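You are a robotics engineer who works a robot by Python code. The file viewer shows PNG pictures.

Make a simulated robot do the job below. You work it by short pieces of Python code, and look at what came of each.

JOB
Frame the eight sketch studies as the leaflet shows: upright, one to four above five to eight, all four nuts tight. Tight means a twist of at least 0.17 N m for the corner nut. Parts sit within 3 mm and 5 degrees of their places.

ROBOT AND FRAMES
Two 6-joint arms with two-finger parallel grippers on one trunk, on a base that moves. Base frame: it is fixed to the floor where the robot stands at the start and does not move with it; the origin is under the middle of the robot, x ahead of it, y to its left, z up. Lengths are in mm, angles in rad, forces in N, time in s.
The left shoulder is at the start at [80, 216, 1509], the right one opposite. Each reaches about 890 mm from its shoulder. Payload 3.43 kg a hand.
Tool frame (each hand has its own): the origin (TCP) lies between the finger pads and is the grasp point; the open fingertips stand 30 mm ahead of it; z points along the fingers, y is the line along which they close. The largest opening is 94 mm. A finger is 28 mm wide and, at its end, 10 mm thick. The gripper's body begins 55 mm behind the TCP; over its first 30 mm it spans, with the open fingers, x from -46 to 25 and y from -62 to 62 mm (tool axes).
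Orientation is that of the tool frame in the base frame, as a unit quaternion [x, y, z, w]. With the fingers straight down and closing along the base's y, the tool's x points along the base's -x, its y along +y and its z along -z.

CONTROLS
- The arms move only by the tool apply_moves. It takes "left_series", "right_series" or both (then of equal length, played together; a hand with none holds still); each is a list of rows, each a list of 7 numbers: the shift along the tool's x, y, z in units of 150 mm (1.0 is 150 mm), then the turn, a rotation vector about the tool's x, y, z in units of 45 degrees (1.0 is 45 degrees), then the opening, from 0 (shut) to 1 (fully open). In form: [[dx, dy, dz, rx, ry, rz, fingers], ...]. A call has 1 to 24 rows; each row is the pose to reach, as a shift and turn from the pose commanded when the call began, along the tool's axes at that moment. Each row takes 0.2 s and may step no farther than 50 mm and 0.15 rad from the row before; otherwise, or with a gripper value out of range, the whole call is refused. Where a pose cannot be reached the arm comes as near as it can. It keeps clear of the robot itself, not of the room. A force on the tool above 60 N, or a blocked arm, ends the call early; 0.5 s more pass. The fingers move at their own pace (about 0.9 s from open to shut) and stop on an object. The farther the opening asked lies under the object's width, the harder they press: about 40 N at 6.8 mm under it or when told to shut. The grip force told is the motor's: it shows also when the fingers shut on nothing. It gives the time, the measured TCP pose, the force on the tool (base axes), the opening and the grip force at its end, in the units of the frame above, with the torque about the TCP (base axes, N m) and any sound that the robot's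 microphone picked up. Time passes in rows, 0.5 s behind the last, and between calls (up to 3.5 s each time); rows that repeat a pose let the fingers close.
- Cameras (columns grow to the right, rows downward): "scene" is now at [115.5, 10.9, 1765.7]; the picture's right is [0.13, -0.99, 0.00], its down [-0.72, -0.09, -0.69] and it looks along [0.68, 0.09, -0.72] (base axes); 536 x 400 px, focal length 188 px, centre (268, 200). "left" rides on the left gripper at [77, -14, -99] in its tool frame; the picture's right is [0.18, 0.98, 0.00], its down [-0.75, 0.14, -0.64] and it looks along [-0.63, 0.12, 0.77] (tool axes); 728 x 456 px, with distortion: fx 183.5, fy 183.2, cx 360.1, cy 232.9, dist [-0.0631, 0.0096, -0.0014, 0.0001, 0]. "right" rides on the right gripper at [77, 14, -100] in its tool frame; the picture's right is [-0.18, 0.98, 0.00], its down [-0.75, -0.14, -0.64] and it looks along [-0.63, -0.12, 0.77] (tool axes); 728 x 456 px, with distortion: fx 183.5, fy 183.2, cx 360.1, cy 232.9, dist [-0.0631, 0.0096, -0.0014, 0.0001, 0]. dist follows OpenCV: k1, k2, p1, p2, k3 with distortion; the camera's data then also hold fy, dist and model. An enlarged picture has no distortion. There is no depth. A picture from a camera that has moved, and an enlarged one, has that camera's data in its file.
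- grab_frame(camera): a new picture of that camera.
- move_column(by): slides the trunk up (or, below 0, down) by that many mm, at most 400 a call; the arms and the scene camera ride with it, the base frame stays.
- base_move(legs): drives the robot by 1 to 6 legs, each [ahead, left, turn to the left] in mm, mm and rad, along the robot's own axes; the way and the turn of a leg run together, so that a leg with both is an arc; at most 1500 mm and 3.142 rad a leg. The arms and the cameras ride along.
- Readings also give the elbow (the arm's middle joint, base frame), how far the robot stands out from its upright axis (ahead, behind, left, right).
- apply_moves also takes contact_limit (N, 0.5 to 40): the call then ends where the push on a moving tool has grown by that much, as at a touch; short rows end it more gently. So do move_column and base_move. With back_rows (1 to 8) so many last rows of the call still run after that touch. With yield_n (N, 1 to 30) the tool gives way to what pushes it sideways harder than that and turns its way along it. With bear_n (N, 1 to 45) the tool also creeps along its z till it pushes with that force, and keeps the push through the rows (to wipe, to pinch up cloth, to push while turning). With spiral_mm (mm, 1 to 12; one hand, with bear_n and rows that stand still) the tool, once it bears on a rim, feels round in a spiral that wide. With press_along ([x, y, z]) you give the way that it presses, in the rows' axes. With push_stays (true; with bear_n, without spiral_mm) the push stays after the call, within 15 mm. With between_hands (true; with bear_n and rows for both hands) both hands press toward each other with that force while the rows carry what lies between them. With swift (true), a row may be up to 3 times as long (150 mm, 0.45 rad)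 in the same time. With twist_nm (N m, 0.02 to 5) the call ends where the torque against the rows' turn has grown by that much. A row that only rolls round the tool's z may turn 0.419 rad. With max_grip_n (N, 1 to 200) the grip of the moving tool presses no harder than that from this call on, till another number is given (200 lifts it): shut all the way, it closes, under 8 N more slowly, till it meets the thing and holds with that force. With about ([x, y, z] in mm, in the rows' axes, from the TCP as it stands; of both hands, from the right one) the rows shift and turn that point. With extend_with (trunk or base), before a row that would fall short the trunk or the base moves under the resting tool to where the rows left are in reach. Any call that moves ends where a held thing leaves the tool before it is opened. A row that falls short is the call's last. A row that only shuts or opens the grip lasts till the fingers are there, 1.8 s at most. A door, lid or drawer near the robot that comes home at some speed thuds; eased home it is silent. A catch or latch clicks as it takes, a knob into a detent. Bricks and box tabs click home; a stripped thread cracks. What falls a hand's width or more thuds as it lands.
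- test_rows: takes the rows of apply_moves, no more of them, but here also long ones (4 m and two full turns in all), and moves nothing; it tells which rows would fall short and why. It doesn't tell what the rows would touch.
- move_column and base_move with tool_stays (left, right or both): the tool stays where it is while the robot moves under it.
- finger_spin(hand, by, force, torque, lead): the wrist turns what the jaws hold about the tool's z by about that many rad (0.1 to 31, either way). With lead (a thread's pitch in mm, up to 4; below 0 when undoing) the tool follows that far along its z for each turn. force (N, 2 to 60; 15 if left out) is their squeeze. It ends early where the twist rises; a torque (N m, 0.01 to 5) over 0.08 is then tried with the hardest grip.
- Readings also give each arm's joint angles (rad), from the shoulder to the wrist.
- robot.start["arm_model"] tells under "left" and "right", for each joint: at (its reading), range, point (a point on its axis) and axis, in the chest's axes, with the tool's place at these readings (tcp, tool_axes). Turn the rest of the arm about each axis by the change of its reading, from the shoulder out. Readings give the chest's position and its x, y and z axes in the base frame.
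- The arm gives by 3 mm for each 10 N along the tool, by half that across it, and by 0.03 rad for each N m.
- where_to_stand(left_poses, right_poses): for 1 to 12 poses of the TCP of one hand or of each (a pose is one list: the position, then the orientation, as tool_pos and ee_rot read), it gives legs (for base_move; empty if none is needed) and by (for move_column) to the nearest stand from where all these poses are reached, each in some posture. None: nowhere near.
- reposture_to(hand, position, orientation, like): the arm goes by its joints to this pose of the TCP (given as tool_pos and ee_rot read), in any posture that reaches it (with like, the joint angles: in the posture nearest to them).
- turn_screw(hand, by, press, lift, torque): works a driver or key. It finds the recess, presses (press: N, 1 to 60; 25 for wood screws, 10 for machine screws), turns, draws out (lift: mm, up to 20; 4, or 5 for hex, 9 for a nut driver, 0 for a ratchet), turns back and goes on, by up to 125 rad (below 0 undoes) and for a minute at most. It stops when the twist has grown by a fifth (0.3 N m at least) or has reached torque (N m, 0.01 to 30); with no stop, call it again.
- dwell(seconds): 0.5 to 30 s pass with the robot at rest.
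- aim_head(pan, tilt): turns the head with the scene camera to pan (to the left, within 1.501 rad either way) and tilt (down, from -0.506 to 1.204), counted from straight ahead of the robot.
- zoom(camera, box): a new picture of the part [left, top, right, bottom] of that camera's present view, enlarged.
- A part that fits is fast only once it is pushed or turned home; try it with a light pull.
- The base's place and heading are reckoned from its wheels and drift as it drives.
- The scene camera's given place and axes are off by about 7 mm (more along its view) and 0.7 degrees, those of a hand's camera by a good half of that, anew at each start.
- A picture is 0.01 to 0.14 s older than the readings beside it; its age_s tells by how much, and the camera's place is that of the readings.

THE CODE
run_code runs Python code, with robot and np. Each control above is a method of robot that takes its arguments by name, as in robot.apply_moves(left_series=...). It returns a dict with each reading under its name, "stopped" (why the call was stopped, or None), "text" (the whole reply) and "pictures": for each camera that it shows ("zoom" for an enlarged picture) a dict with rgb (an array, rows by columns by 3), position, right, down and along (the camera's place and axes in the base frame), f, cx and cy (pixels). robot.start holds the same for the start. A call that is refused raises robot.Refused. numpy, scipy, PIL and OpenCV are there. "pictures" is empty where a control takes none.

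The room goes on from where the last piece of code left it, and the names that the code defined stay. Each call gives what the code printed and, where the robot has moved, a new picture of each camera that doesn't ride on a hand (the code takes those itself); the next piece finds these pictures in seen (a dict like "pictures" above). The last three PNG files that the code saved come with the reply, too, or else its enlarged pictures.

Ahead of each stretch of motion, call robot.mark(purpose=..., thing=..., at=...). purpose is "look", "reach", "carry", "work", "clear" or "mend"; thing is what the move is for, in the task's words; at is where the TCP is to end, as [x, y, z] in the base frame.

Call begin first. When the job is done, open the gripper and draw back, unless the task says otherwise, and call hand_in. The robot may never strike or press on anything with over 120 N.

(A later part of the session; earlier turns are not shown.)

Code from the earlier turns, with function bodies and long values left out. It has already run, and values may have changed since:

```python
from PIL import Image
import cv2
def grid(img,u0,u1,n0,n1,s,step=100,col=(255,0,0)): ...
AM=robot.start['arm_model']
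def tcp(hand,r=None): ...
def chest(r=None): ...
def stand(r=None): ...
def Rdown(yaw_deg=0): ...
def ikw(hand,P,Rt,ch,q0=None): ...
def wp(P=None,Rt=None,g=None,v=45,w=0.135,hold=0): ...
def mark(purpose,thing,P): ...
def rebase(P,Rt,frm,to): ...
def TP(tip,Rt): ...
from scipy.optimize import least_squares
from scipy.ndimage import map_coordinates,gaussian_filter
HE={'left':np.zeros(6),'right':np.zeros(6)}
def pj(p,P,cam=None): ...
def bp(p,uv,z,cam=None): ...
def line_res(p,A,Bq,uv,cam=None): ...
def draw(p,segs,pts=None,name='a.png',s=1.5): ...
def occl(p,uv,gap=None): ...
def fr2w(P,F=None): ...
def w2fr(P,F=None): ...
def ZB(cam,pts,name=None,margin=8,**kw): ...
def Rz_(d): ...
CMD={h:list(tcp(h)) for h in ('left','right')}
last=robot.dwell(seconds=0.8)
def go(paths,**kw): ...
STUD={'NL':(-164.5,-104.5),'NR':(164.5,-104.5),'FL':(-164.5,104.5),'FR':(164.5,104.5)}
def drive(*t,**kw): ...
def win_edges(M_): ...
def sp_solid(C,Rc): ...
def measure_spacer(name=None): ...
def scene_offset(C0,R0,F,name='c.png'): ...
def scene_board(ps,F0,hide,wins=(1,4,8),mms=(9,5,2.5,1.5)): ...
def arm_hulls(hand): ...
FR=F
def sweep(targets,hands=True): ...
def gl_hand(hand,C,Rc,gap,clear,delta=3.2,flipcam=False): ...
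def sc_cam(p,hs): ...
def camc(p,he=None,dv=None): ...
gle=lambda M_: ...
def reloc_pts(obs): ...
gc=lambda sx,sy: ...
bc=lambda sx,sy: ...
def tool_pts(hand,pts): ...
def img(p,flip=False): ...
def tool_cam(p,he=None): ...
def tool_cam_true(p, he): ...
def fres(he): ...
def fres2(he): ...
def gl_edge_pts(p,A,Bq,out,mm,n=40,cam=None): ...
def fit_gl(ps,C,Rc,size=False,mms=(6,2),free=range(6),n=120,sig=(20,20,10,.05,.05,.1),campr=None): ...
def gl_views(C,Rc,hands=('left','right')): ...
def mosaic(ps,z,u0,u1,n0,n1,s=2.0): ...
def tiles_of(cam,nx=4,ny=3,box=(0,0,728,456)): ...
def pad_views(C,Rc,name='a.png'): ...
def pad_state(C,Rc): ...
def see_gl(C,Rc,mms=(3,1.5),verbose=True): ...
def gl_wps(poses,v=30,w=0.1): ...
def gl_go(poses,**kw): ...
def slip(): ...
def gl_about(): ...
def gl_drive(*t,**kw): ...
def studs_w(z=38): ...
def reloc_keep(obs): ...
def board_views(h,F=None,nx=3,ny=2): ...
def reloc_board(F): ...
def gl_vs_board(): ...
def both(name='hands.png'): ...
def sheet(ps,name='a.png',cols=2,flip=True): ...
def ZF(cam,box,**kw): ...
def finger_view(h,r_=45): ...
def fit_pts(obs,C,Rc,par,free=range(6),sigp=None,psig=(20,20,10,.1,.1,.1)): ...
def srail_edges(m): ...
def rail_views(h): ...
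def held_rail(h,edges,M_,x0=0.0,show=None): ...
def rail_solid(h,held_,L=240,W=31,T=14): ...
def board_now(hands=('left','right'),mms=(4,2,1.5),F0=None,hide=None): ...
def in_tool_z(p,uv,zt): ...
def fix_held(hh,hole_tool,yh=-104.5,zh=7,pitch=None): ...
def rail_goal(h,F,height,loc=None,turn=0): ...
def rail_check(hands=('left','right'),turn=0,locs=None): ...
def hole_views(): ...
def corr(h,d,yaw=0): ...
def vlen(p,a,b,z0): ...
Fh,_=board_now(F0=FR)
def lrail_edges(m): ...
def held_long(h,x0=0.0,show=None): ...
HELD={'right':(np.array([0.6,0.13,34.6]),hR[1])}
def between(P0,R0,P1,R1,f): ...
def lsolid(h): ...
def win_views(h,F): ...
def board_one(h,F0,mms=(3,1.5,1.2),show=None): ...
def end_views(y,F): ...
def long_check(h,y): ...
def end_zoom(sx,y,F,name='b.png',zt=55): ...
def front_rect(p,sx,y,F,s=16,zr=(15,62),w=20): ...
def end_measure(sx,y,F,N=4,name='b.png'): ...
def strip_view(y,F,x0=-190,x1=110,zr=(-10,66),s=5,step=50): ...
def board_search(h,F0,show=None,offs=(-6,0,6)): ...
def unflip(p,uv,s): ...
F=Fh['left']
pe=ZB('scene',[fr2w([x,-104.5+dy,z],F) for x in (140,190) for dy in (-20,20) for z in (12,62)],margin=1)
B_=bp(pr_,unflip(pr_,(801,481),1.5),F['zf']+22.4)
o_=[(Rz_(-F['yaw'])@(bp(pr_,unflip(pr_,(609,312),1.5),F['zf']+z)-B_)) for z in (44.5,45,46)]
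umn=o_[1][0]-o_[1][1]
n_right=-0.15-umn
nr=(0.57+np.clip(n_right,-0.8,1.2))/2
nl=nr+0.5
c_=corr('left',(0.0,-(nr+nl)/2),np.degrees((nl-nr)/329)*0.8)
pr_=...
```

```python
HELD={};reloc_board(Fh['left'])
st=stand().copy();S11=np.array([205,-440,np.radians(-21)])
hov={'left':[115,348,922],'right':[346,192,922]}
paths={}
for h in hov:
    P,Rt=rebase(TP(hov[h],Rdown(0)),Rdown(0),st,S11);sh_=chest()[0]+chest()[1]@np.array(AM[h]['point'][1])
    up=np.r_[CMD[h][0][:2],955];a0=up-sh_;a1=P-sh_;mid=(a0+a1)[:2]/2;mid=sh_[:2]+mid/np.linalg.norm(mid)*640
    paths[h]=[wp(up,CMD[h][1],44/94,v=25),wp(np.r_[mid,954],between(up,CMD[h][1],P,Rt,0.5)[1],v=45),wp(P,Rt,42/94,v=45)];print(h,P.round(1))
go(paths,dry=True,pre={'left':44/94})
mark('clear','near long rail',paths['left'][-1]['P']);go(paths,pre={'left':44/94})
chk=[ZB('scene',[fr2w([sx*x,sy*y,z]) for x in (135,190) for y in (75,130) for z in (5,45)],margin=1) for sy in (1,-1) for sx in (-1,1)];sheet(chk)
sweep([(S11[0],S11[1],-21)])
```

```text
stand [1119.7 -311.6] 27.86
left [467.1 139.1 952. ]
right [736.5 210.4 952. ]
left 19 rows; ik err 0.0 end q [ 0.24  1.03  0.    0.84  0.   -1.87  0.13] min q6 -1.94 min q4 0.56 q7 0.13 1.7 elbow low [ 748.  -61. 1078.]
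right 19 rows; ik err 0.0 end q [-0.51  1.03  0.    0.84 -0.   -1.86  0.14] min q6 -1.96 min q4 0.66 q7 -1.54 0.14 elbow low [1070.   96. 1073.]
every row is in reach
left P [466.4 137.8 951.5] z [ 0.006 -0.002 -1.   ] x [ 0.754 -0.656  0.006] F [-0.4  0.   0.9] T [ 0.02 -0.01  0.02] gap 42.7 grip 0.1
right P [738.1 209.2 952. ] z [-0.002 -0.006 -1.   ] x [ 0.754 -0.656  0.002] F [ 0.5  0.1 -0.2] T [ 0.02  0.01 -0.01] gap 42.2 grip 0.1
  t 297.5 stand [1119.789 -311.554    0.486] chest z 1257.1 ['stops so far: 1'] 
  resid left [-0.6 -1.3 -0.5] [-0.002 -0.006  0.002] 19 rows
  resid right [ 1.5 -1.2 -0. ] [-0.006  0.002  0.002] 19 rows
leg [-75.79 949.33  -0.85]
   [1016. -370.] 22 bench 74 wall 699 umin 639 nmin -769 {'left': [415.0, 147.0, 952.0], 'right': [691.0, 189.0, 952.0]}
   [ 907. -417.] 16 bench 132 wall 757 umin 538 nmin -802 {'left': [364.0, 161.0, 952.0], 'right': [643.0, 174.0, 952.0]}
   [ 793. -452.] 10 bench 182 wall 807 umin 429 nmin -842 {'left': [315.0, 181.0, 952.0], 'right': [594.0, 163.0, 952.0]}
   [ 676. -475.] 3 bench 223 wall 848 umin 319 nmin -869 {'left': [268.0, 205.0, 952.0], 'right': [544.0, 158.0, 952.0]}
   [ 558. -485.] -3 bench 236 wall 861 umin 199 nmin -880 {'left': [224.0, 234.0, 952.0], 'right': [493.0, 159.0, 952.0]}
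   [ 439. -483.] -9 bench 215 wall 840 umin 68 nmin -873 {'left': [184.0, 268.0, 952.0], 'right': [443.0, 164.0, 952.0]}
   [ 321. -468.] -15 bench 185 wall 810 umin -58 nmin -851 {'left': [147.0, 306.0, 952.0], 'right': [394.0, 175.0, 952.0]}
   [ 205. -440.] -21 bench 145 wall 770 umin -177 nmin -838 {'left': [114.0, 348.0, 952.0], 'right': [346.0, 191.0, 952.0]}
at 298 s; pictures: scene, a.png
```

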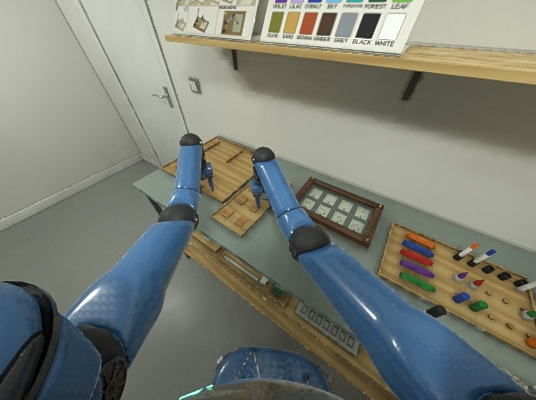

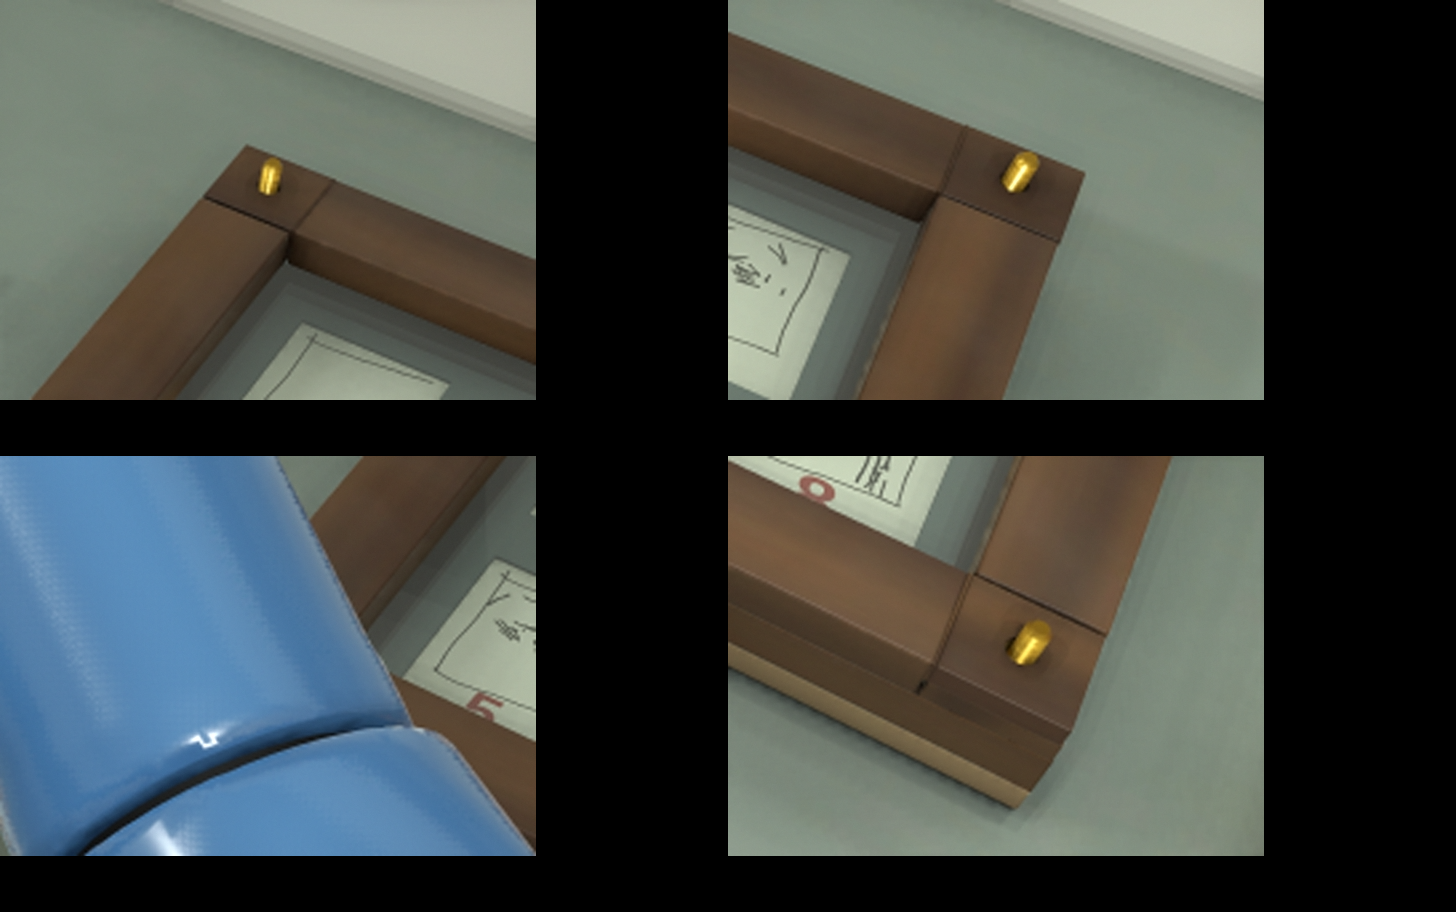

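```python
pq=ZB('right',[fr2w([-x,-y,z]) for x in (140,185) for y in (80,125) for z in (5,42)],'c.png',margin=1,flip=True,s=1.2)
S_=bp(chk[1],(291,190),FR['zf']+29.4);print('stud',S_.round(1),'wall foot',(bp(chk[1],[(300,20),(535,100)],851)).round(1))
F=FR
def axis_rect(p,base,top,s=60,w=5):
    o=camc(p)[0];ax=np.cross([0,0,1.],base-o);ax/=np.linalg.norm(ax);xs=np.arange(-w*s,w*s)/s;zs=np.arange(int((top+2)*s),-2*s,-1)/s
    X=base+xs[None,:,None]*ax+zs[:,None,None]*np.array([0,0,1.]);m=pj(p,X)
    return cv2.remap(np.asarray(p['rgb']).astype(np.uint8),m[...,0].astype(np.float32),m[...,1].astype(np.float32),cv2.INTER_CUBIC)
b0=bp(pr_,unflip(pr_,(733,426),1.5),860.5+29.4);im=axis_rect(pr_,b0,10);Image.fromarray(grid(im,-5,5,-2,12,60,step=1)).save('b.png')
mark('reach','nuts',TP(hov['left'],Rdown(0)));drive((S11[0],S11[1],-21));both()
```

```text
stud [1147.   522.8  890.3] wall foot [[1139.1  645.1  851. ]
 [1205.5  649.6  851. ]]
left P [ 86.1 342.7 951.4] z [ 0.002 -0.005 -1.   ] x [ 0.017 -1.     0.005] F [ 0.8 -0.5  0. ] T [-0.01  0.02  0.01] gap 42.7 grip 0.0
right P [321.1 189.4 951.3] z [-0.005 -0.002 -1.   ] x [ 0.016 -1.     0.001] F [ 0.1  0.6 -0.5] T [0.01 0.06 0.03] gap 42.2 grip 0.0
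  t 303.5 stand [ 186.584 -445.075   -0.355] chest z 1258.8 ['stops so far: 1', 'cut short: leg 1']
at 303 s; pictures: scene, c.png, b.png, hands.png
```

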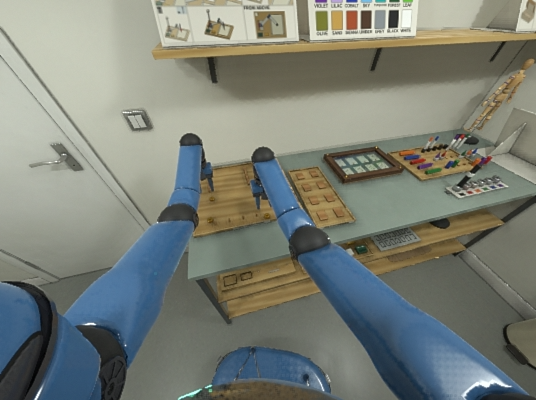

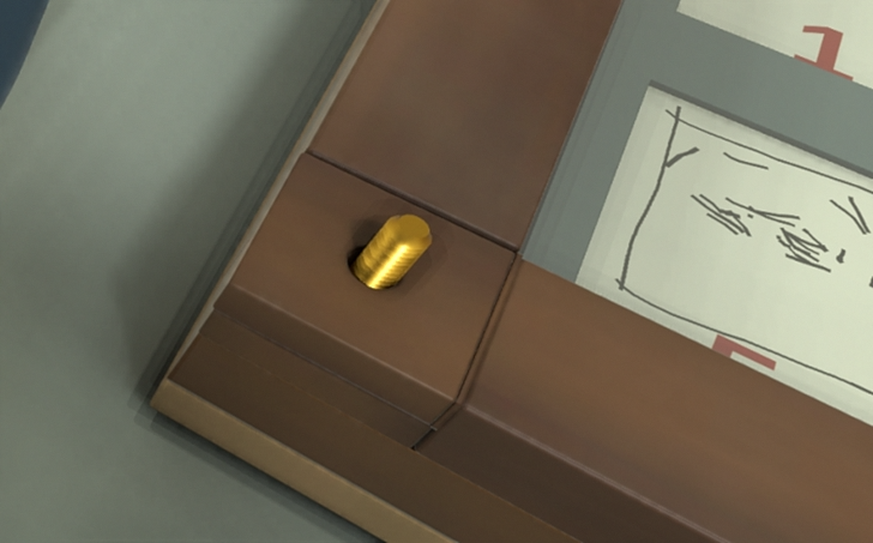

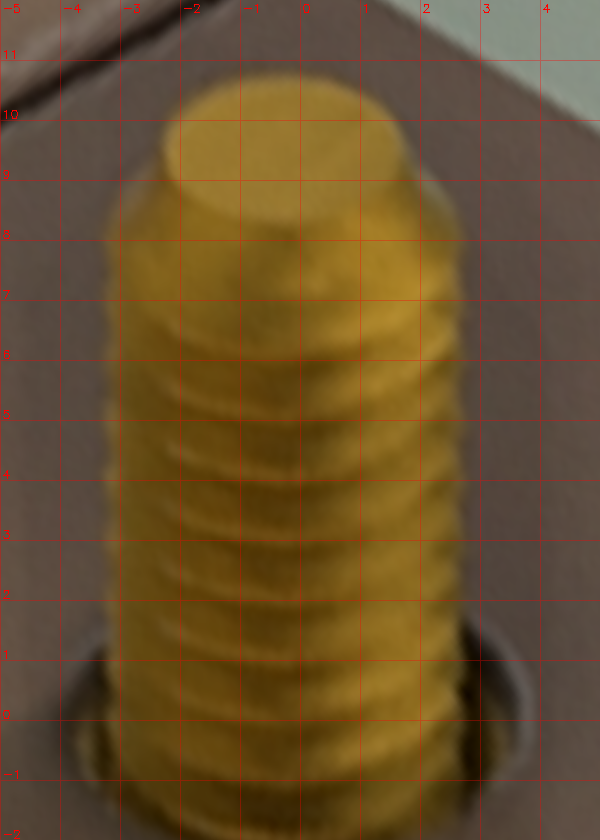

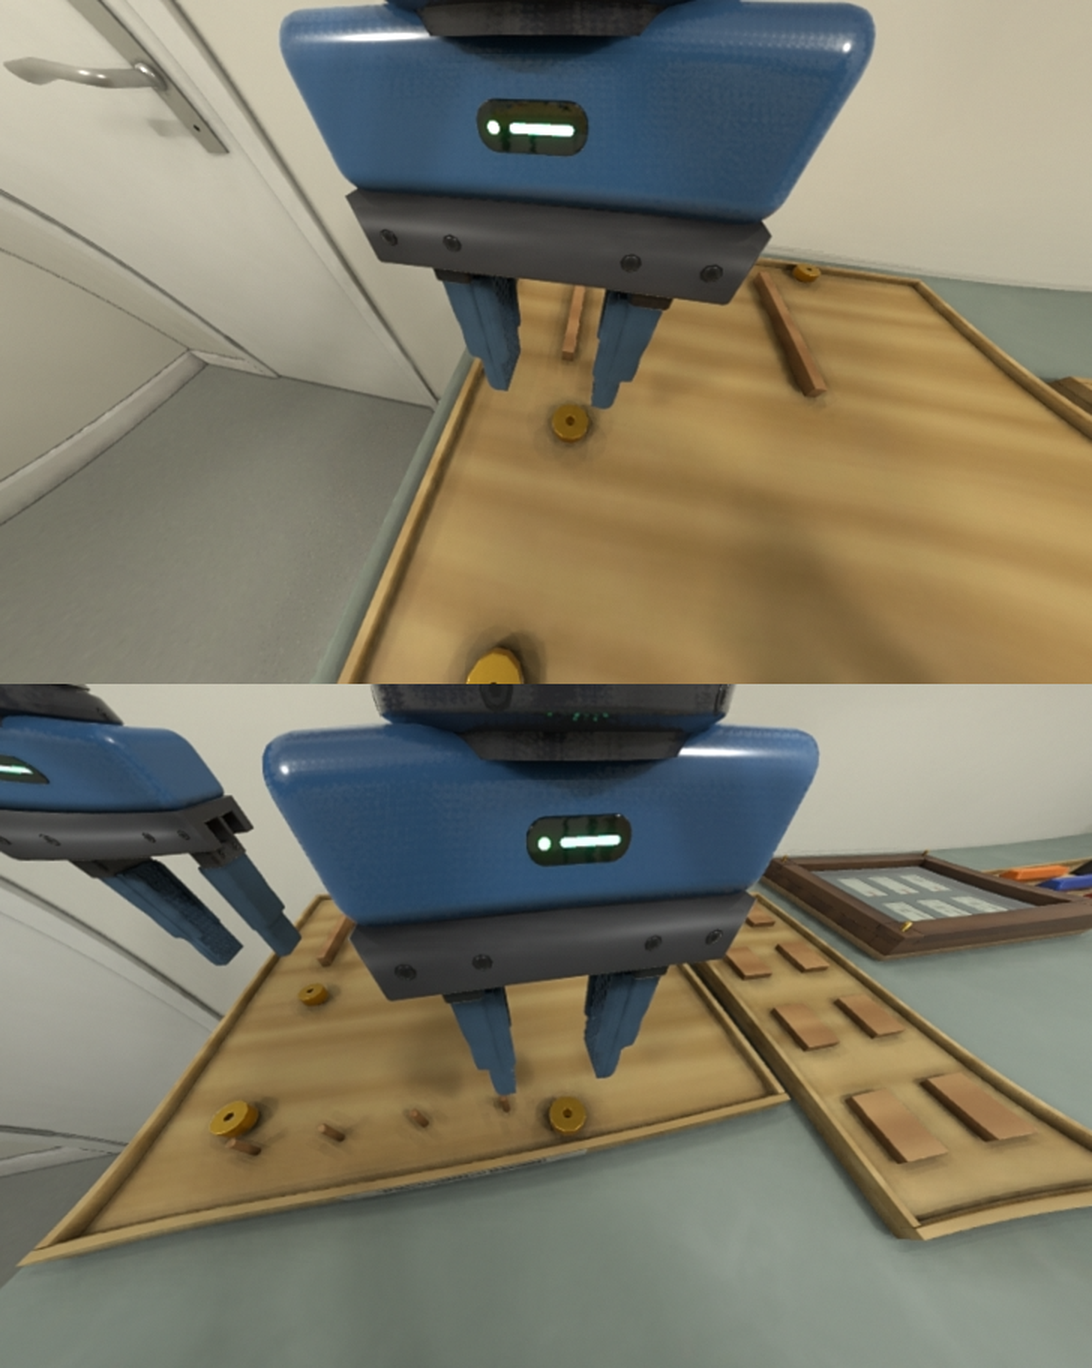

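```python
print([l for l in last['text'].split('\n') if 'cut' in l or 'leg' in l])
NUT=dict(AF=24.0,H=15.0)
def nut_verts(C,yaw,m,Rr=np.eye(3)):
    a=np.radians(yaw+15+30*np.arange(12));r_=m['AF']/2/np.cos(np.pi/12);ring=np.c_[r_*np.cos(a),r_*np.sin(a),np.zeros(12)]
    return np.array(C)+np.vstack([ring+[0,0,-0.3],ring+[0,0,0.3-m['H']]])@Rr.T      # C: middle of the top face
def satch(p):
    if '_sat' not in p:
        a=np.asarray(p['rgb']).astype(np.float32);a=gaussian_filter(a,(0.8,0.8,0));p['_sat']=100*(a[...,0]-a[...,2])/(a[...,0]+12)
    return p['_sat']
def fit_nut(ps,C,yaw,free=('u','n','yaw'),m=None,mms=(3,1.2,0.7),Rr=np.eye(3),show=None):
    m=dict(m or NUT);x=dict(u=C[0],n=C[1],z=C[2],yaw=yaw,**m)
    V=lambda x:nut_verts([x['u'],x['n'],x['z']],x['yaw'],x,Rr)
    for mm in mms:
        obs=[];W3=V(x)
        for p in ps:
            uv=pj(p,W3);hull=cv2.convexHull(uv.astype(np.float32),returnPoints=False).ravel();c=uv.mean(0);S=satch(p);pxmm=p['f']/np.linalg.norm(W3.mean(0)-camc(p)[0])
            for i,j in zip(hull,np.roll(hull,-1)):
                t=uv[j]-uv[i];Ln=np.linalg.norm(t)
                if Ln<2*pxmm: continue
                t/=Ln;nr=np.array([-t[1],t[0]]);nr*=np.sign(nr@(uv[i]-c));pts=[]
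                for f in np.linspace(0.2,0.8,5):
                    q0=uv[i]+f*Ln*t;xs=np.arange(-mm*pxmm*1.3,mm*pxmm*1.3,0.5);q=q0+xs[:,None]*nr
                    if q.min()<2 or q[:,0].max()>S.shape[1]-3 or q[:,1].max()>S.shape[0]-3: continue
                    g=-np.gradient(np.mean([map_coordinates(S,[q[:,1]+k*t[1],q[:,0]+k*t[0]],order=1) for k in (-2,0,2)],0),0.5);k=int(np.argmax(g))
                    if g[k]>2.0 and 0<k<len(g)-1: pts.append(q[k])
                pts=np.array(pts).reshape(-1,2)
                if len(pts): pts=pts[~occl(p,pts)]
                if len(pts): obs.append((p,i,j,pts,pxmm))
        def f(y):
            xx=dict(x);xx.update(zip(free,y));W3=V(xx);e=np.concatenate([line_res(p,W3[i],W3[j],pts)/s_ for p,i,j,pts,s_ in obs])/0.1
            return np.sign(e)*np.sqrt(np.log1p(e*e))
        s=least_squares(f,[x[k] for k in free]);x.update(zip(free,map(float,s.x)))
    e=np.sqrt(np.expm1(s.fun**2))*0.1
    if show:
        W3=V(x);draw(ps[0],[(W3[i],W3[(i+1)%12]) for i in range(12)]+[(W3[12+i],W3[12+(i+1)%12]) for i in range(12)],np.vstack([o[3] for o in obs if o[0] is ps[0]]),show,1.2)
    return {k:round(v,2) for k,v in x.items()},len(e),round(float(np.median(e)),3)
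def nut_view(h,C,r_=20): return ZB(h,[np.array(C)+[a,b,c] for a in (-r_,r_) for b in (-r_,r_) for c in (0,-15)],margin=1)
def find_nut(h,C0,z=874):
    p=nut_view(h,[C0[0],C0[1],z],32);S=satch(p);k=gaussian_filter(S,4)>72
    n_,lab,stt,cen=cv2.connectedComponentsWithStats(k.astype(np.uint8));i=1+np.argmax(stt[1:,4]);return np.r_[bp(p,cen[i],z-7)[:2],z]
NP={}
for h,c0,nm in (('left',(98,345),'a.png'),('right',(325,185),'b.png')):
    C=find_nut(h,c0);ps=[nut_view(h,C)];best=min((fit_nut(ps,C,y0) for y0 in (0,10,20)),key=lambda r:r[2]);x=best[0];print(h,C.round(1),best)
    print(fit_nut(ps,[x['u'],x['n'],x['z']],x['yaw'],free=('u','n','yaw','z','H'),mms=(1.2,0.7),show=nm));NP[h]=x
x=NP['left'];ps=[nut_view('left',[x['u'],x['n'],874]),nut_view('right',[x['u'],x['n'],874])]
print(fit_nut(ps,[x['u'],x['n'],x['z']],x['yaw'],free=('u','n','yaw','z','H','AF'),mms=(2,1.2,0.7)))
```

```text
['cut short: leg 1']
left [ 99.2 340.2 874. ] ({'u': 99.2, 'n': 339.31, 'z': np.float64(874.0), 'yaw': -0.47, 'AF': 24.0, 'H': 15.0}, 52, 0.107)
({'u': 99.14, 'n': 338.24, 'z': 876.03, 'yaw': -0.66, 'AF': 24.0, 'H': 8.41}, 68, 0.051)
right [328.1 180.2 874. ] ({'u': 328.4, 'n': 178.72, 'z': np.float64(874.0), 'yaw': -4.85, 'AF': 24.0, 'H': 15.0}, 50, 0.095)
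({'u': 328.25, 'n': 178.25, 'z': 871.4, 'yaw': -5.25, 'AF': 24.0, 'H': 10.6}, 70, 0.055)
Traceback (most recent call last):
  File "code186", line 46, in <module>
    print(fit_nut(ps,[x['u'],x['n'],x['z']],x['yaw'],free=('u','n','yaw','z','H','AF'),mms=(2,1.2,0.7)))
          ~~~~~~~^^^^^^^^^^^^^^^^^^^^^^^^^^^^^^^^^^^^^^^^^^^^^^^^^^^^^^^^^^^^^^^^^^^^^^^^^^^^^^^^^^^^^^
  File "code186", line 32, in fit_nut
    s=least_squares(f,[x[k] for k in free]);x.update(zip(free,map(float,s.x)))
  File "code186", line 30, in f
    xx=dict(x);xx.update(zip(free,y));W3=V(xx);e=np.concatenate([line_res(p,W3[i],W3[j],pts)/s_ for p,i,j,pts,s_ in obs])/0.1
                                                 ~~~~~~~~~~~~~~^^^^^^^^^^^^^^^^^^^^^^^^^^^^^^^^^^^^^^^^^^^^^^^^^^^^^^^^^^
ValueError: need at least one array to concatenate
at 303 s; pictures: a.png, b.png
```

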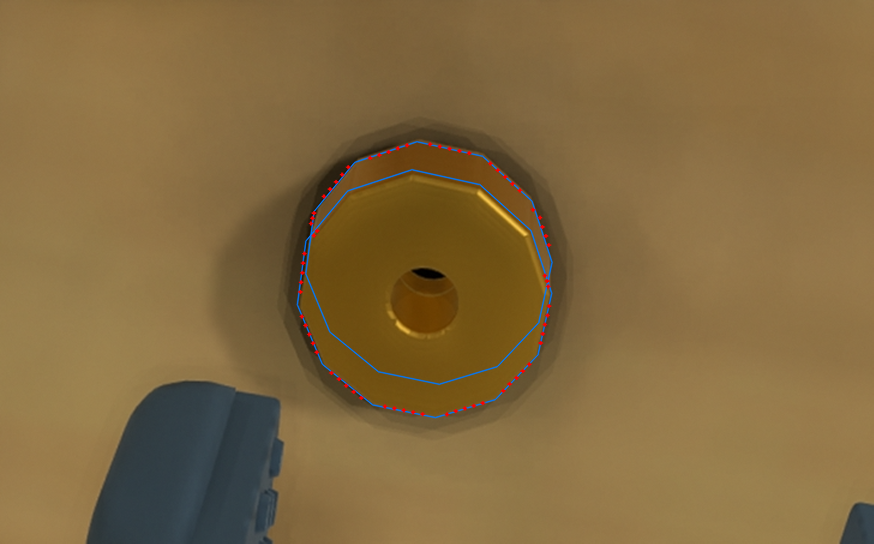

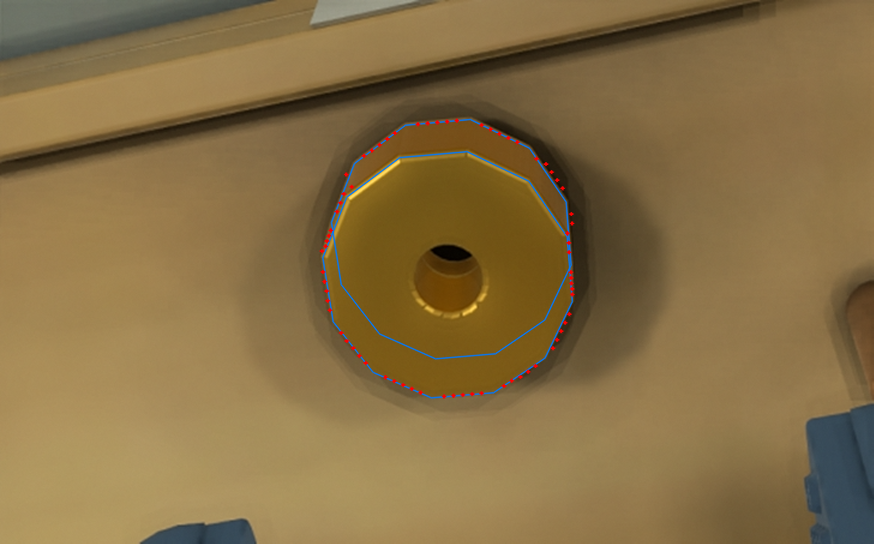

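```python
NUT.update(H=11.5)
pv_={}
for h in NP:
    x=NP[h];pv_[h]=nut_view(h,[x['u'],x['n'],872]);r_=fit_nut([pv_[h]],[x['u'],x['n'],872.],x['yaw'],mms=(2,1.2,0.7));NP[h]=r_[0];print(h,r_)
pq=nut_view('right',[NP['right']['u'],NP['right']['n'],872],34)
im=mosaic([pq],868,295,360,148,200,12);Image.fromarray(grid(im,295,360,148,200,12,step=5)).save('a.png')
```

```text
left ({'u': 99.18, 'n': 340.45, 'z': 872.0, 'yaw': -2.01, 'AF': 24.0, 'H': 11.5}, 67, 0.191)
right ({'u': 328.21, 'n': 178.28, 'z': 872.0, 'yaw': -6.55, 'AF': 24.0, 'H': 11.5}, 70, 0.143)
at 303 s; pictures: a.png
```

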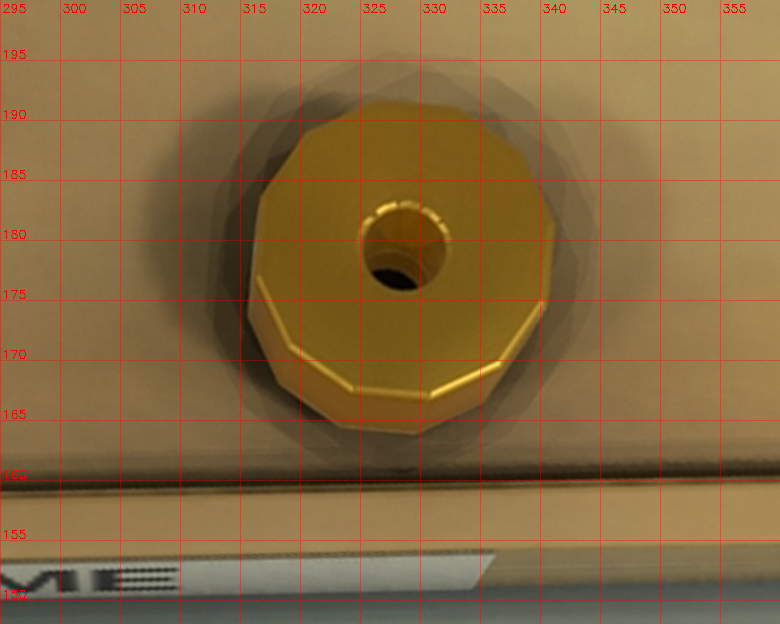

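```python
tn={'left':(np.array([99.2,339.8,864.3]),Rdown(-0.7)),'right':(np.array([328.3,178.1,864.3]),Rdown(-2.5))}
paths={h:[wp(TP(t+[0,0,24],Rt),Rt,37/94,v=28),wp(TP(t,Rt),Rt,37/94,v=11)] for h,(t,Rt) in tn.items()}
mark('reach','nuts',paths['left'][-1]['P']);go(paths,settle=1)
def tool_mosaic(p,zt,w=22,s=14):
    o,M=tool_cam_true(p,HE[p['cam']]);ys=-w+np.arange(2*w*s)/s;xs=-w+np.arange(2*w*s)/s;Y,X=np.meshgrid(-ys,xs)
    q=(np.stack([X,Y,np.full_like(X,zt)],-1)-o)@M;m=np.stack([p['cx']+p['f']*q[...,0]/q[...,2],p['cy']+p['f']*q[...,1]/q[...,2]],-1)
    im=cv2.remap(np.asarray(p['rgb']).astype(np.uint8),m[...,0].astype(np.float32),m[...,1].astype(np.float32),cv2.INTER_CUBIC)
    ov=im.copy();c=w*s;cv2.line(ov,(c,0),(c,2*c),(255,0,0),1);cv2.line(ov,(0,c),(2*c,c),(255,0,0),1);cv2.circle(ov,(c,c),int(3.3*s),(0,255,255),1,cv2.LINE_AA);cv2.circle(ov,(c,c),int(12*s),(0,255,255),1,cv2.LINE_AA)
    return cv2.addWeighted(ov,0.6,im,0.4,0)
def tip_zoom(h,z=22,w=20): return ZB(h,tool_pts(h,[[x,y,zz_] for x in (-w,w) for y in (-w,w) for zz_ in (z,z+12)]),margin=0)
def nut_top_view(hands=('left','right'),zt=None,name='a.png'):
    ps={h:tip_zoom(h) for h in hands};z={h:(ps[h]['tool'][0][2]-872 if zt is None else zt[h]) for h in hands};print(z)
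    Image.fromarray(np.hstack([tool_mosaic(ps[h],z[h]) for h in hands])).save(name);return ps
pn=nut_top_view()
```

```text
left P [ 96.5 341.4 894.7] z [ 0.004  0.002 -1.   ] x [-0.009 -1.    -0.003] F [ 0.9 -0.1 -0.4] T [-0.01 -0.01 -0.01] gap 37.3 grip 0.1
right P [326.9 178.2 895.3] z [-0.002  0.004 -1.   ] x [-0.042 -0.999 -0.004] F [0.8 0.2 0.6] T [0.   0.   0.03] gap 37.5 grip 0.0
  t 305.5 stand [ 186.498 -445.128   -0.355] chest z 1257.2 ['stops so far: 1'] 
  resid left [-2.7  1.6  0.4] [ 0.002 -0.004  0.003] 7 rows
  resid right [-1.4  0.1  1. ] [0.004 0.002 0.002] 7 rows
{'left': np.float64(22.171034471886855), 'right': np.float64(23.31269518715203)}
at 305 s; pictures: scene, a.png
```

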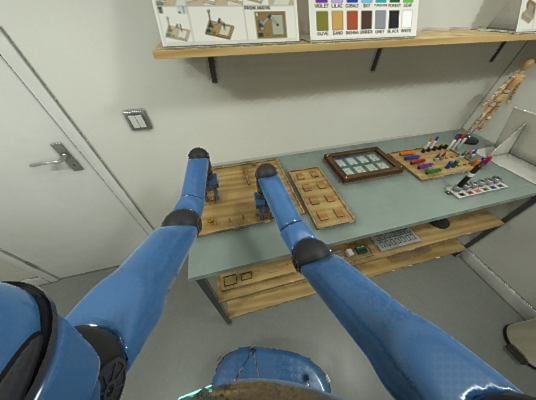

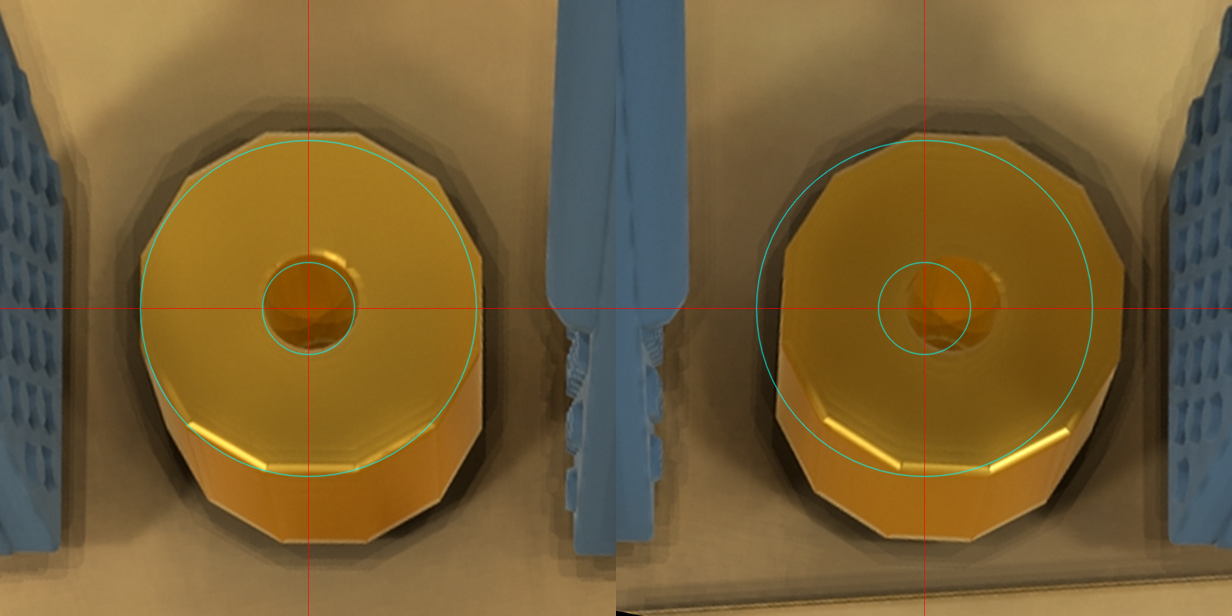

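```python
go({'left':[wp(CMD['left'][0]+[0.1,0,0],None,v=3)],'right':[wp(CMD['right'][0]+[1.9,0.1,-0.6],Rz_(-1.5)@CMD['right'][1],v=3)]},blend=0.5,post={'left':0.0,'right':0.0})
mark('carry','nuts',CMD['left'][0]+[0,0,30])
go({h:[wp(CMD[h][0]+[0,0,30],None,v=10)] for h in CMD},settle=1)
pn=nut_top_view(zt={'left':22.2,'right':22.7})
```

```text
left P [ 98.5 341.5 895.5] z [ 0.004  0.002 -1.   ] x [-0.009 -1.    -0.003] F [-0.4 -0.1 -0.2] T [-0.01 -0.01  0.02] gap 23.0 grip 40.0
right P [329.6 177.5 894.1] z [-0.002  0.004 -1.   ] x [-0.068 -0.998 -0.004] F [ 0.4 -0.   0.5] T [-0.03 -0.02 -0.02] gap 23.4 grip 39.9
  t 306.5 stand [ 186.498 -445.128   -0.355] chest z 1257.3 ['stops so far: 1'] 
  resid left [0.2 1.2 1.1] [ 0.002 -0.002  0.002] 3 rows
  resid right [-0.1 -0.7  0.1] [0.002 0.002 0.001] 3 rows
left P [ 97.7 341.3 923.4] z [ 0.004  0.002 -1.   ] x [-0.009 -1.    -0.003] F [ 0.5 -0.8 -0.7] T [-0.   -0.01 -0.04] gap 23.0 grip 40.3
right P [327.9 179.2 924.8] z [-0.002  0.004 -1.   ] x [-0.068 -0.998 -0.004] F [0.2 0.6 0.2] T [ 0.03  0.02 -0.01] gap 23.4 grip 39.6
  t 307.8 stand [ 186.498 -445.128   -0.355] chest z 1257.2 ['stops so far: 1'] 
  resid left [-0.7  0.5 -1.4] [ 0.001 -0.002  0.001] 6 rows
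  resid right [-1.8  1.2  0.7] [0.002 0.001 0.   ] 6 rows
{'left': 22.2, 'right': 22.7}
at 308 s; pictures: scene, a.png
```

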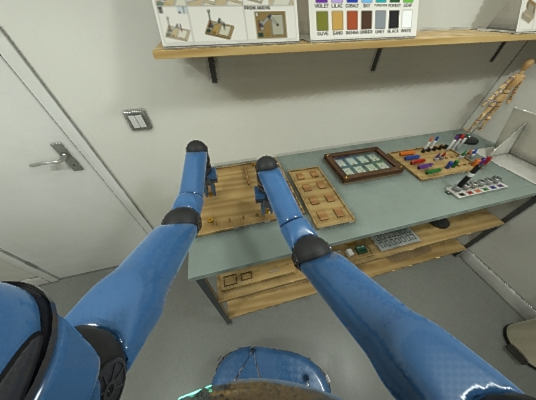

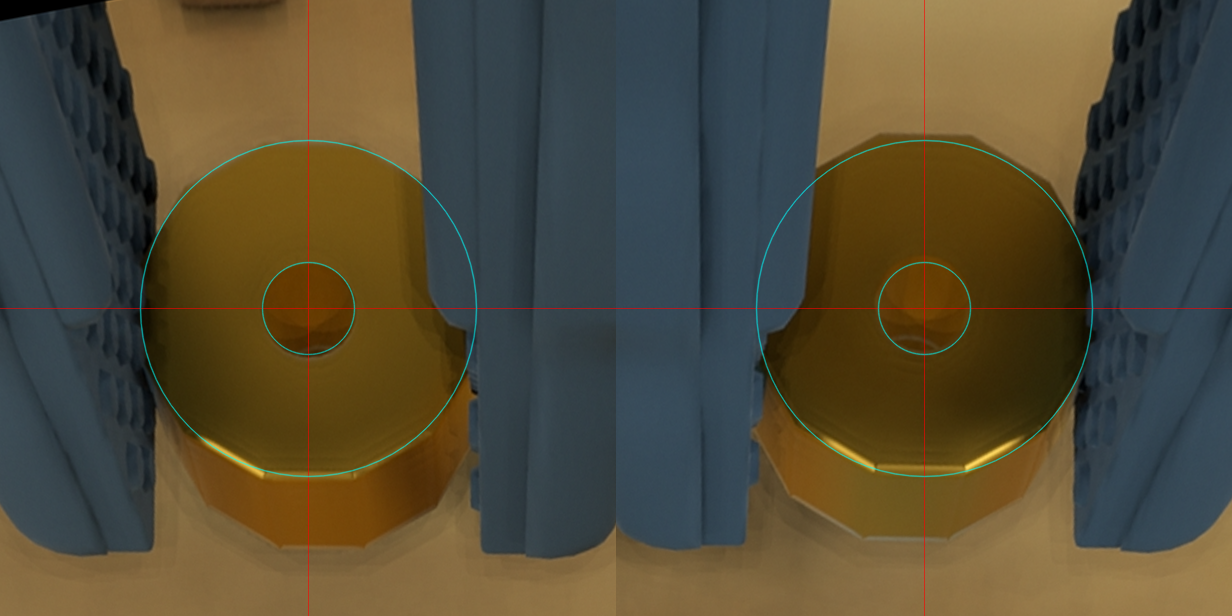

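```python
st=stand().copy();SB=np.array([968,-308,np.radians(-28)])
STD={k:fr2w([v[0],v[1],38.3]) for k,v in STUD.items()}
hov={'left':STD['FL']+[0,0,28],'right':STD['NR']+[0,0,28]};YAW0=40
paths={}
for h in hov:
    P,Rt=rebase(TP(hov[h],Rdown(YAW0)),Rdown(YAW0),st,SB);sh_=chest()[0]+chest()[1]@np.array(AM[h]['point'][1])
    a0=CMD[h][0]-sh_;a1=P-sh_;mid=(a0+a1)[:2]/2;mid=sh_[:2]+mid/np.linalg.norm(mid)*648
    paths[h]=[wp(np.r_[mid,950],between(*CMD[h],P,Rt,0.5)[1],v=45),wp(P,Rt,v=45)];print(h,P.round(1))
go(paths,dry=True);sweep([(SB[0],SB[1],-28)])
```

```text
left [-75.2 357.6 957.2]
right [277.8 192.4 957.2]
left 9 rows; ik err 0.0 end q [ 0.49  1.11  0.    0.68 -0.   -1.79  0.7 ] min q6 -1.84 min q4 0.68 q7 0.15 0.7 elbow low [  51.   27. 1092.]
right 9 rows; ik err 0.0 end q [-0.57  1.07  0.    0.76 -0.   -1.83 -0.62] min q6 -1.86 min q4 0.76 q7 -0.62 0.17 elbow low [ 372. -133. 1076.]
every row is in reach
leg [ 445.36 -657.38   -0.13]
   [ 283. -422.] -21 bench 127 wall 752 umin -99 nmin -821 {'left': [208.0, 365.0, 924.0], 'right': [436.0, 199.0, 924.0]}
   [ 380. -401.] -22 bench 104 wall 729 umin -3 nmin -801 {'left': [318.0, 388.0, 924.0], 'right': [543.0, 217.0, 924.0]}
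   [ 477. -381.] -23 bench 83 wall 708 umin 95 nmin -783 {'left': [429.0, 408.0, 924.0], 'right': [651.0, 234.0, 924.0]}
   [ 575. -363.] -24 bench 64 wall 689 umin 192 nmin -767 {'left': [539.0, 427.0, 924.0], 'right': [759.0, 249.0, 924.0]}
   [ 673. -347.] -25 bench 45 wall 670 umin 290 nmin -752 {'left': [651.0, 444.0, 924.0], 'right': [867.0, 262.0, 924.0]}
   [ 771. -332.] -26 bench 27 wall 652 umin 389 nmin -739 {'left': [762.0, 459.0, 924.0], 'right': [975.0, 274.0, 924.0]}
   [ 869. -319.] -27 bench 10 wall 635 umin 488 nmin -727 {'left': [874.0, 472.0, 924.0], 'right': [1084.0, 283.0, 924.0]}
   [ 968. -308.] -28 bench 0 wall 620 umin 587 nmin -717 {'left': [985.0, 483.0, 924.0], 'right': [1193.0, 291.0, 924.0]}
at 308 s; pictures: scene
```

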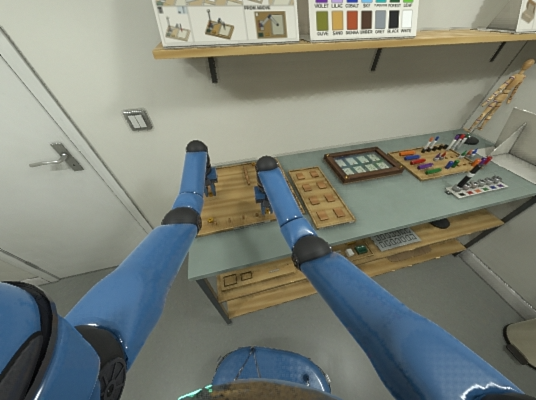

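```python
mark('carry','nuts',paths['left'][-1]['P']);go(paths)
if min(last['left_finger_gap'],last['right_finger_gap'])>20 and not last['stopped']:
    mark('carry','nuts',TP(hov['left'],Rdown(0)));drive((SB[0]-8,-314,-28))
both()
```

```text
left P [-74.5 359.  956. ] z [-0.008 -0.001 -1.   ] x [ 0.736 -0.677 -0.005] F [-1.   0.5  0.1] T [0.02 0.01 0.03] gap 23.0 grip 39.6
right P [279.3 192.9 956.8] z [ 0.006 -0.001 -1.   ] x [ 0.736 -0.677  0.005] F [-0.6  0.1 -0.6] T [-0.02  0.01 -0.01] gap 23.4 grip 39.8
  t 310.7 stand [ 186.498 -445.128   -0.355] chest z 1257.3 ['stops so far: 1'] 
  resid left [ 0.7  1.4 -1.2] [-0.001  0.008 -0.004] 9 rows
  resid right [ 1.5  0.5 -0.4] [-0.001 -0.006 -0.004] 9 rows
left P [822.7 511.9 955.8] z [-0.004  0.001 -1.   ] x [ 0.633 -0.774 -0.003] F [-0.1  0.  -0.2] T [-0.02 -0.01 -0.02] gap 23.0 grip 40.2
right P [1148.4  295.7  956.6] z [ 0.008 -0.001 -1.   ] x [ 0.633 -0.774  0.006] F [-0.3 -0.1 -0.2] T [-0.03  0.03  0.  ] gap 23.4 grip 40.3
  t 315.9 stand [ 968.732 -320.337   -0.501] chest z 1256.8 ['stops so far: 1']
at 316 s; pictures: scene, hands.png
```

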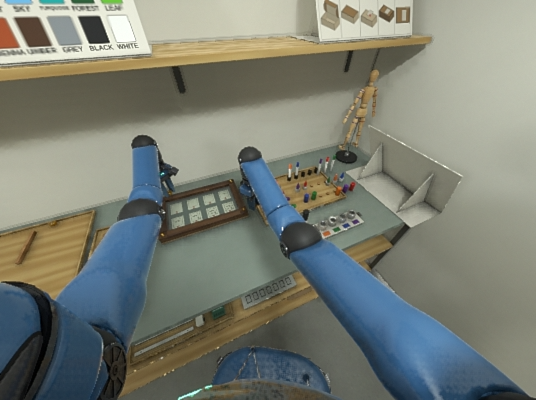

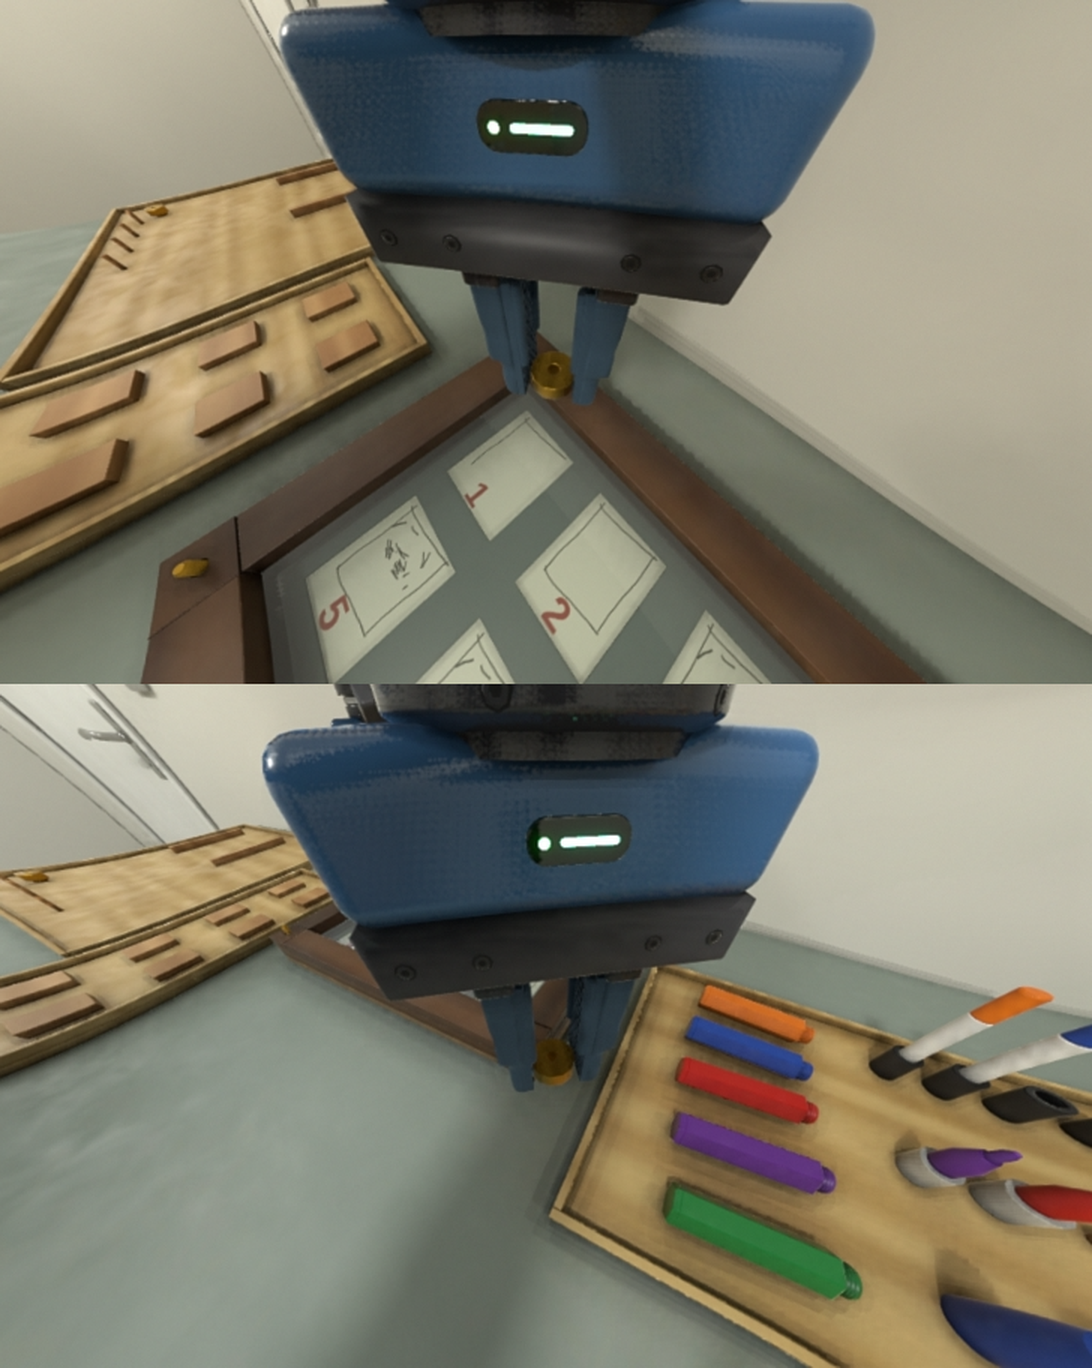

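```python
Fl=board_search('left',dict(FR,u=FR['u']-8),show='a.png',offs=(-12,-6,0,6,12));Fh['left']=Fl
reloc_board(Fl);Fh={'left':dict(FR,zf=Fl['zf']),'right':dict(FR)}
for h,k in (('left','FL'),('right','NR')):
    print(h,tcp(h)[0].round(1),STD[k].round(1))
    for dz in (36,22):
        q,e,_=ikw(h,STD[k]+[0,0,dz],Rdown(YAW0),chest());print('  ',q.round(2),round(e,2))
pc=ZB('right',[fr2w([x,y,z]) for x in (120,190) for y in (-130,-60) for z in (0,40)],margin=1)
segs=[(fr2w(a),fr2w(b)) for a,b in (([100,-119.5,29.4],[179.5,-119.5,29.4]),([179.5,-119.5,29.4],[179.5,-50,29.4]),([164.5,-104.5,29.4],[164.5,-104.5,38.3]))]
draw(pc,segs,name='b.png',s=1.5)
```

```text
left {'u': 959.66, 'n': 428.43, 'yaw': 1.11, 'zf': 860.86} 24 0.05 0
stand [ 970.  -331.7] -30.13
left [844.9 503.9 955.8] [815.8 522.5 899.2]
   [ 0.53  1.31  0.    0.22 -0.   -1.49  0.69] 16.5
   [ 0.53  1.3   0.    0.22 -0.   -1.45  0.69] 25.67
right [1165.   279.6  956.6] [1143.5  311.6  899.2]
   [-0.6   1.33  0.    0.22  0.   -1.46 -0.62] 32.25
   [-0.6   1.32  0.    0.22  0.   -1.42 -0.62] 39.63
at 316 s; pictures: a.png, b.png
```

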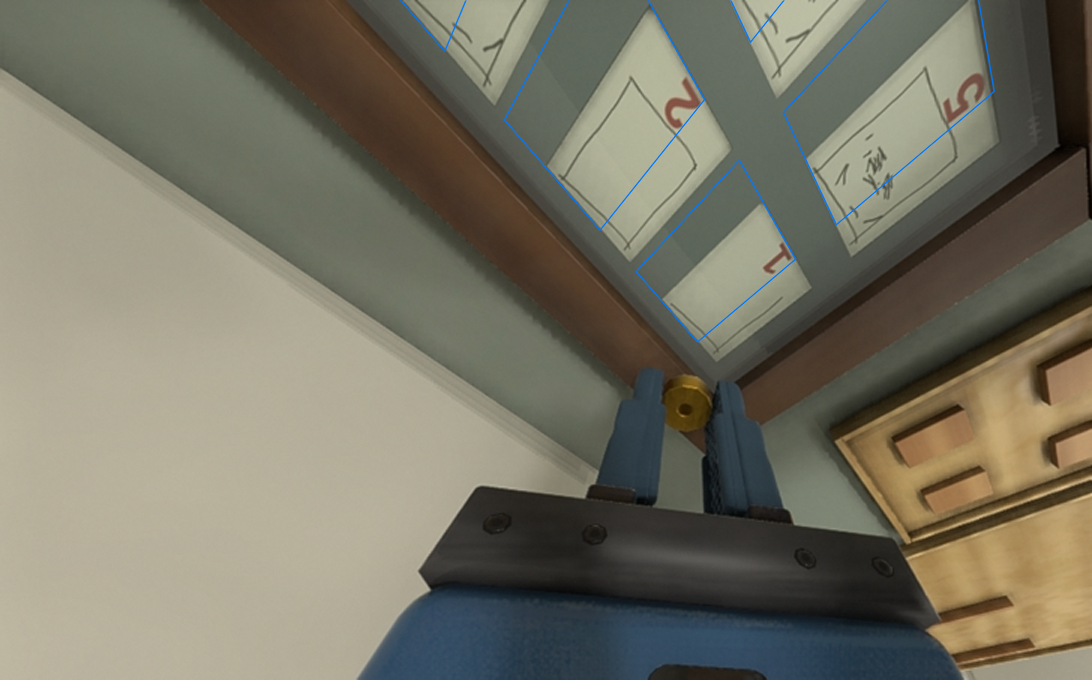

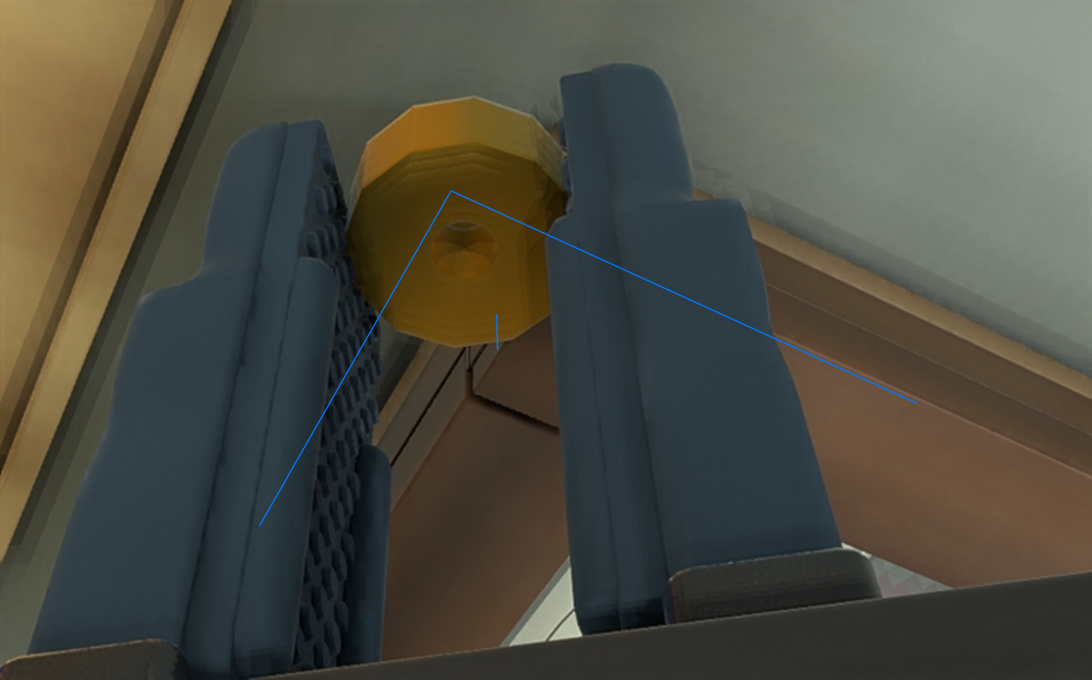

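```python
Fl=board_search('left',dict(FR,u=FR['u']-20),show='a.png',offs=(-4,0,4));reloc_board(Fl);Fh={'left':dict(FR,zf=Fl['zf']),'right':dict(FR)}
for h,k in (('left','FL'),('right','NR')): print(h,tcp(h)[0].round(1),STD[k].round(1))
```

```text
left {'u': 960.42, 'n': 416.93, 'yaw': -0.36, 'zf': 859.91} 132 0.09 0
stand [ 989.6 -331.6] -30.1
left [864.  504.  955.8] [815.8 522.5 899.2]
right [1184.3  279.9  956.6] [1143.5  311.6  899.2]
at 316 s; pictures: a.png
```

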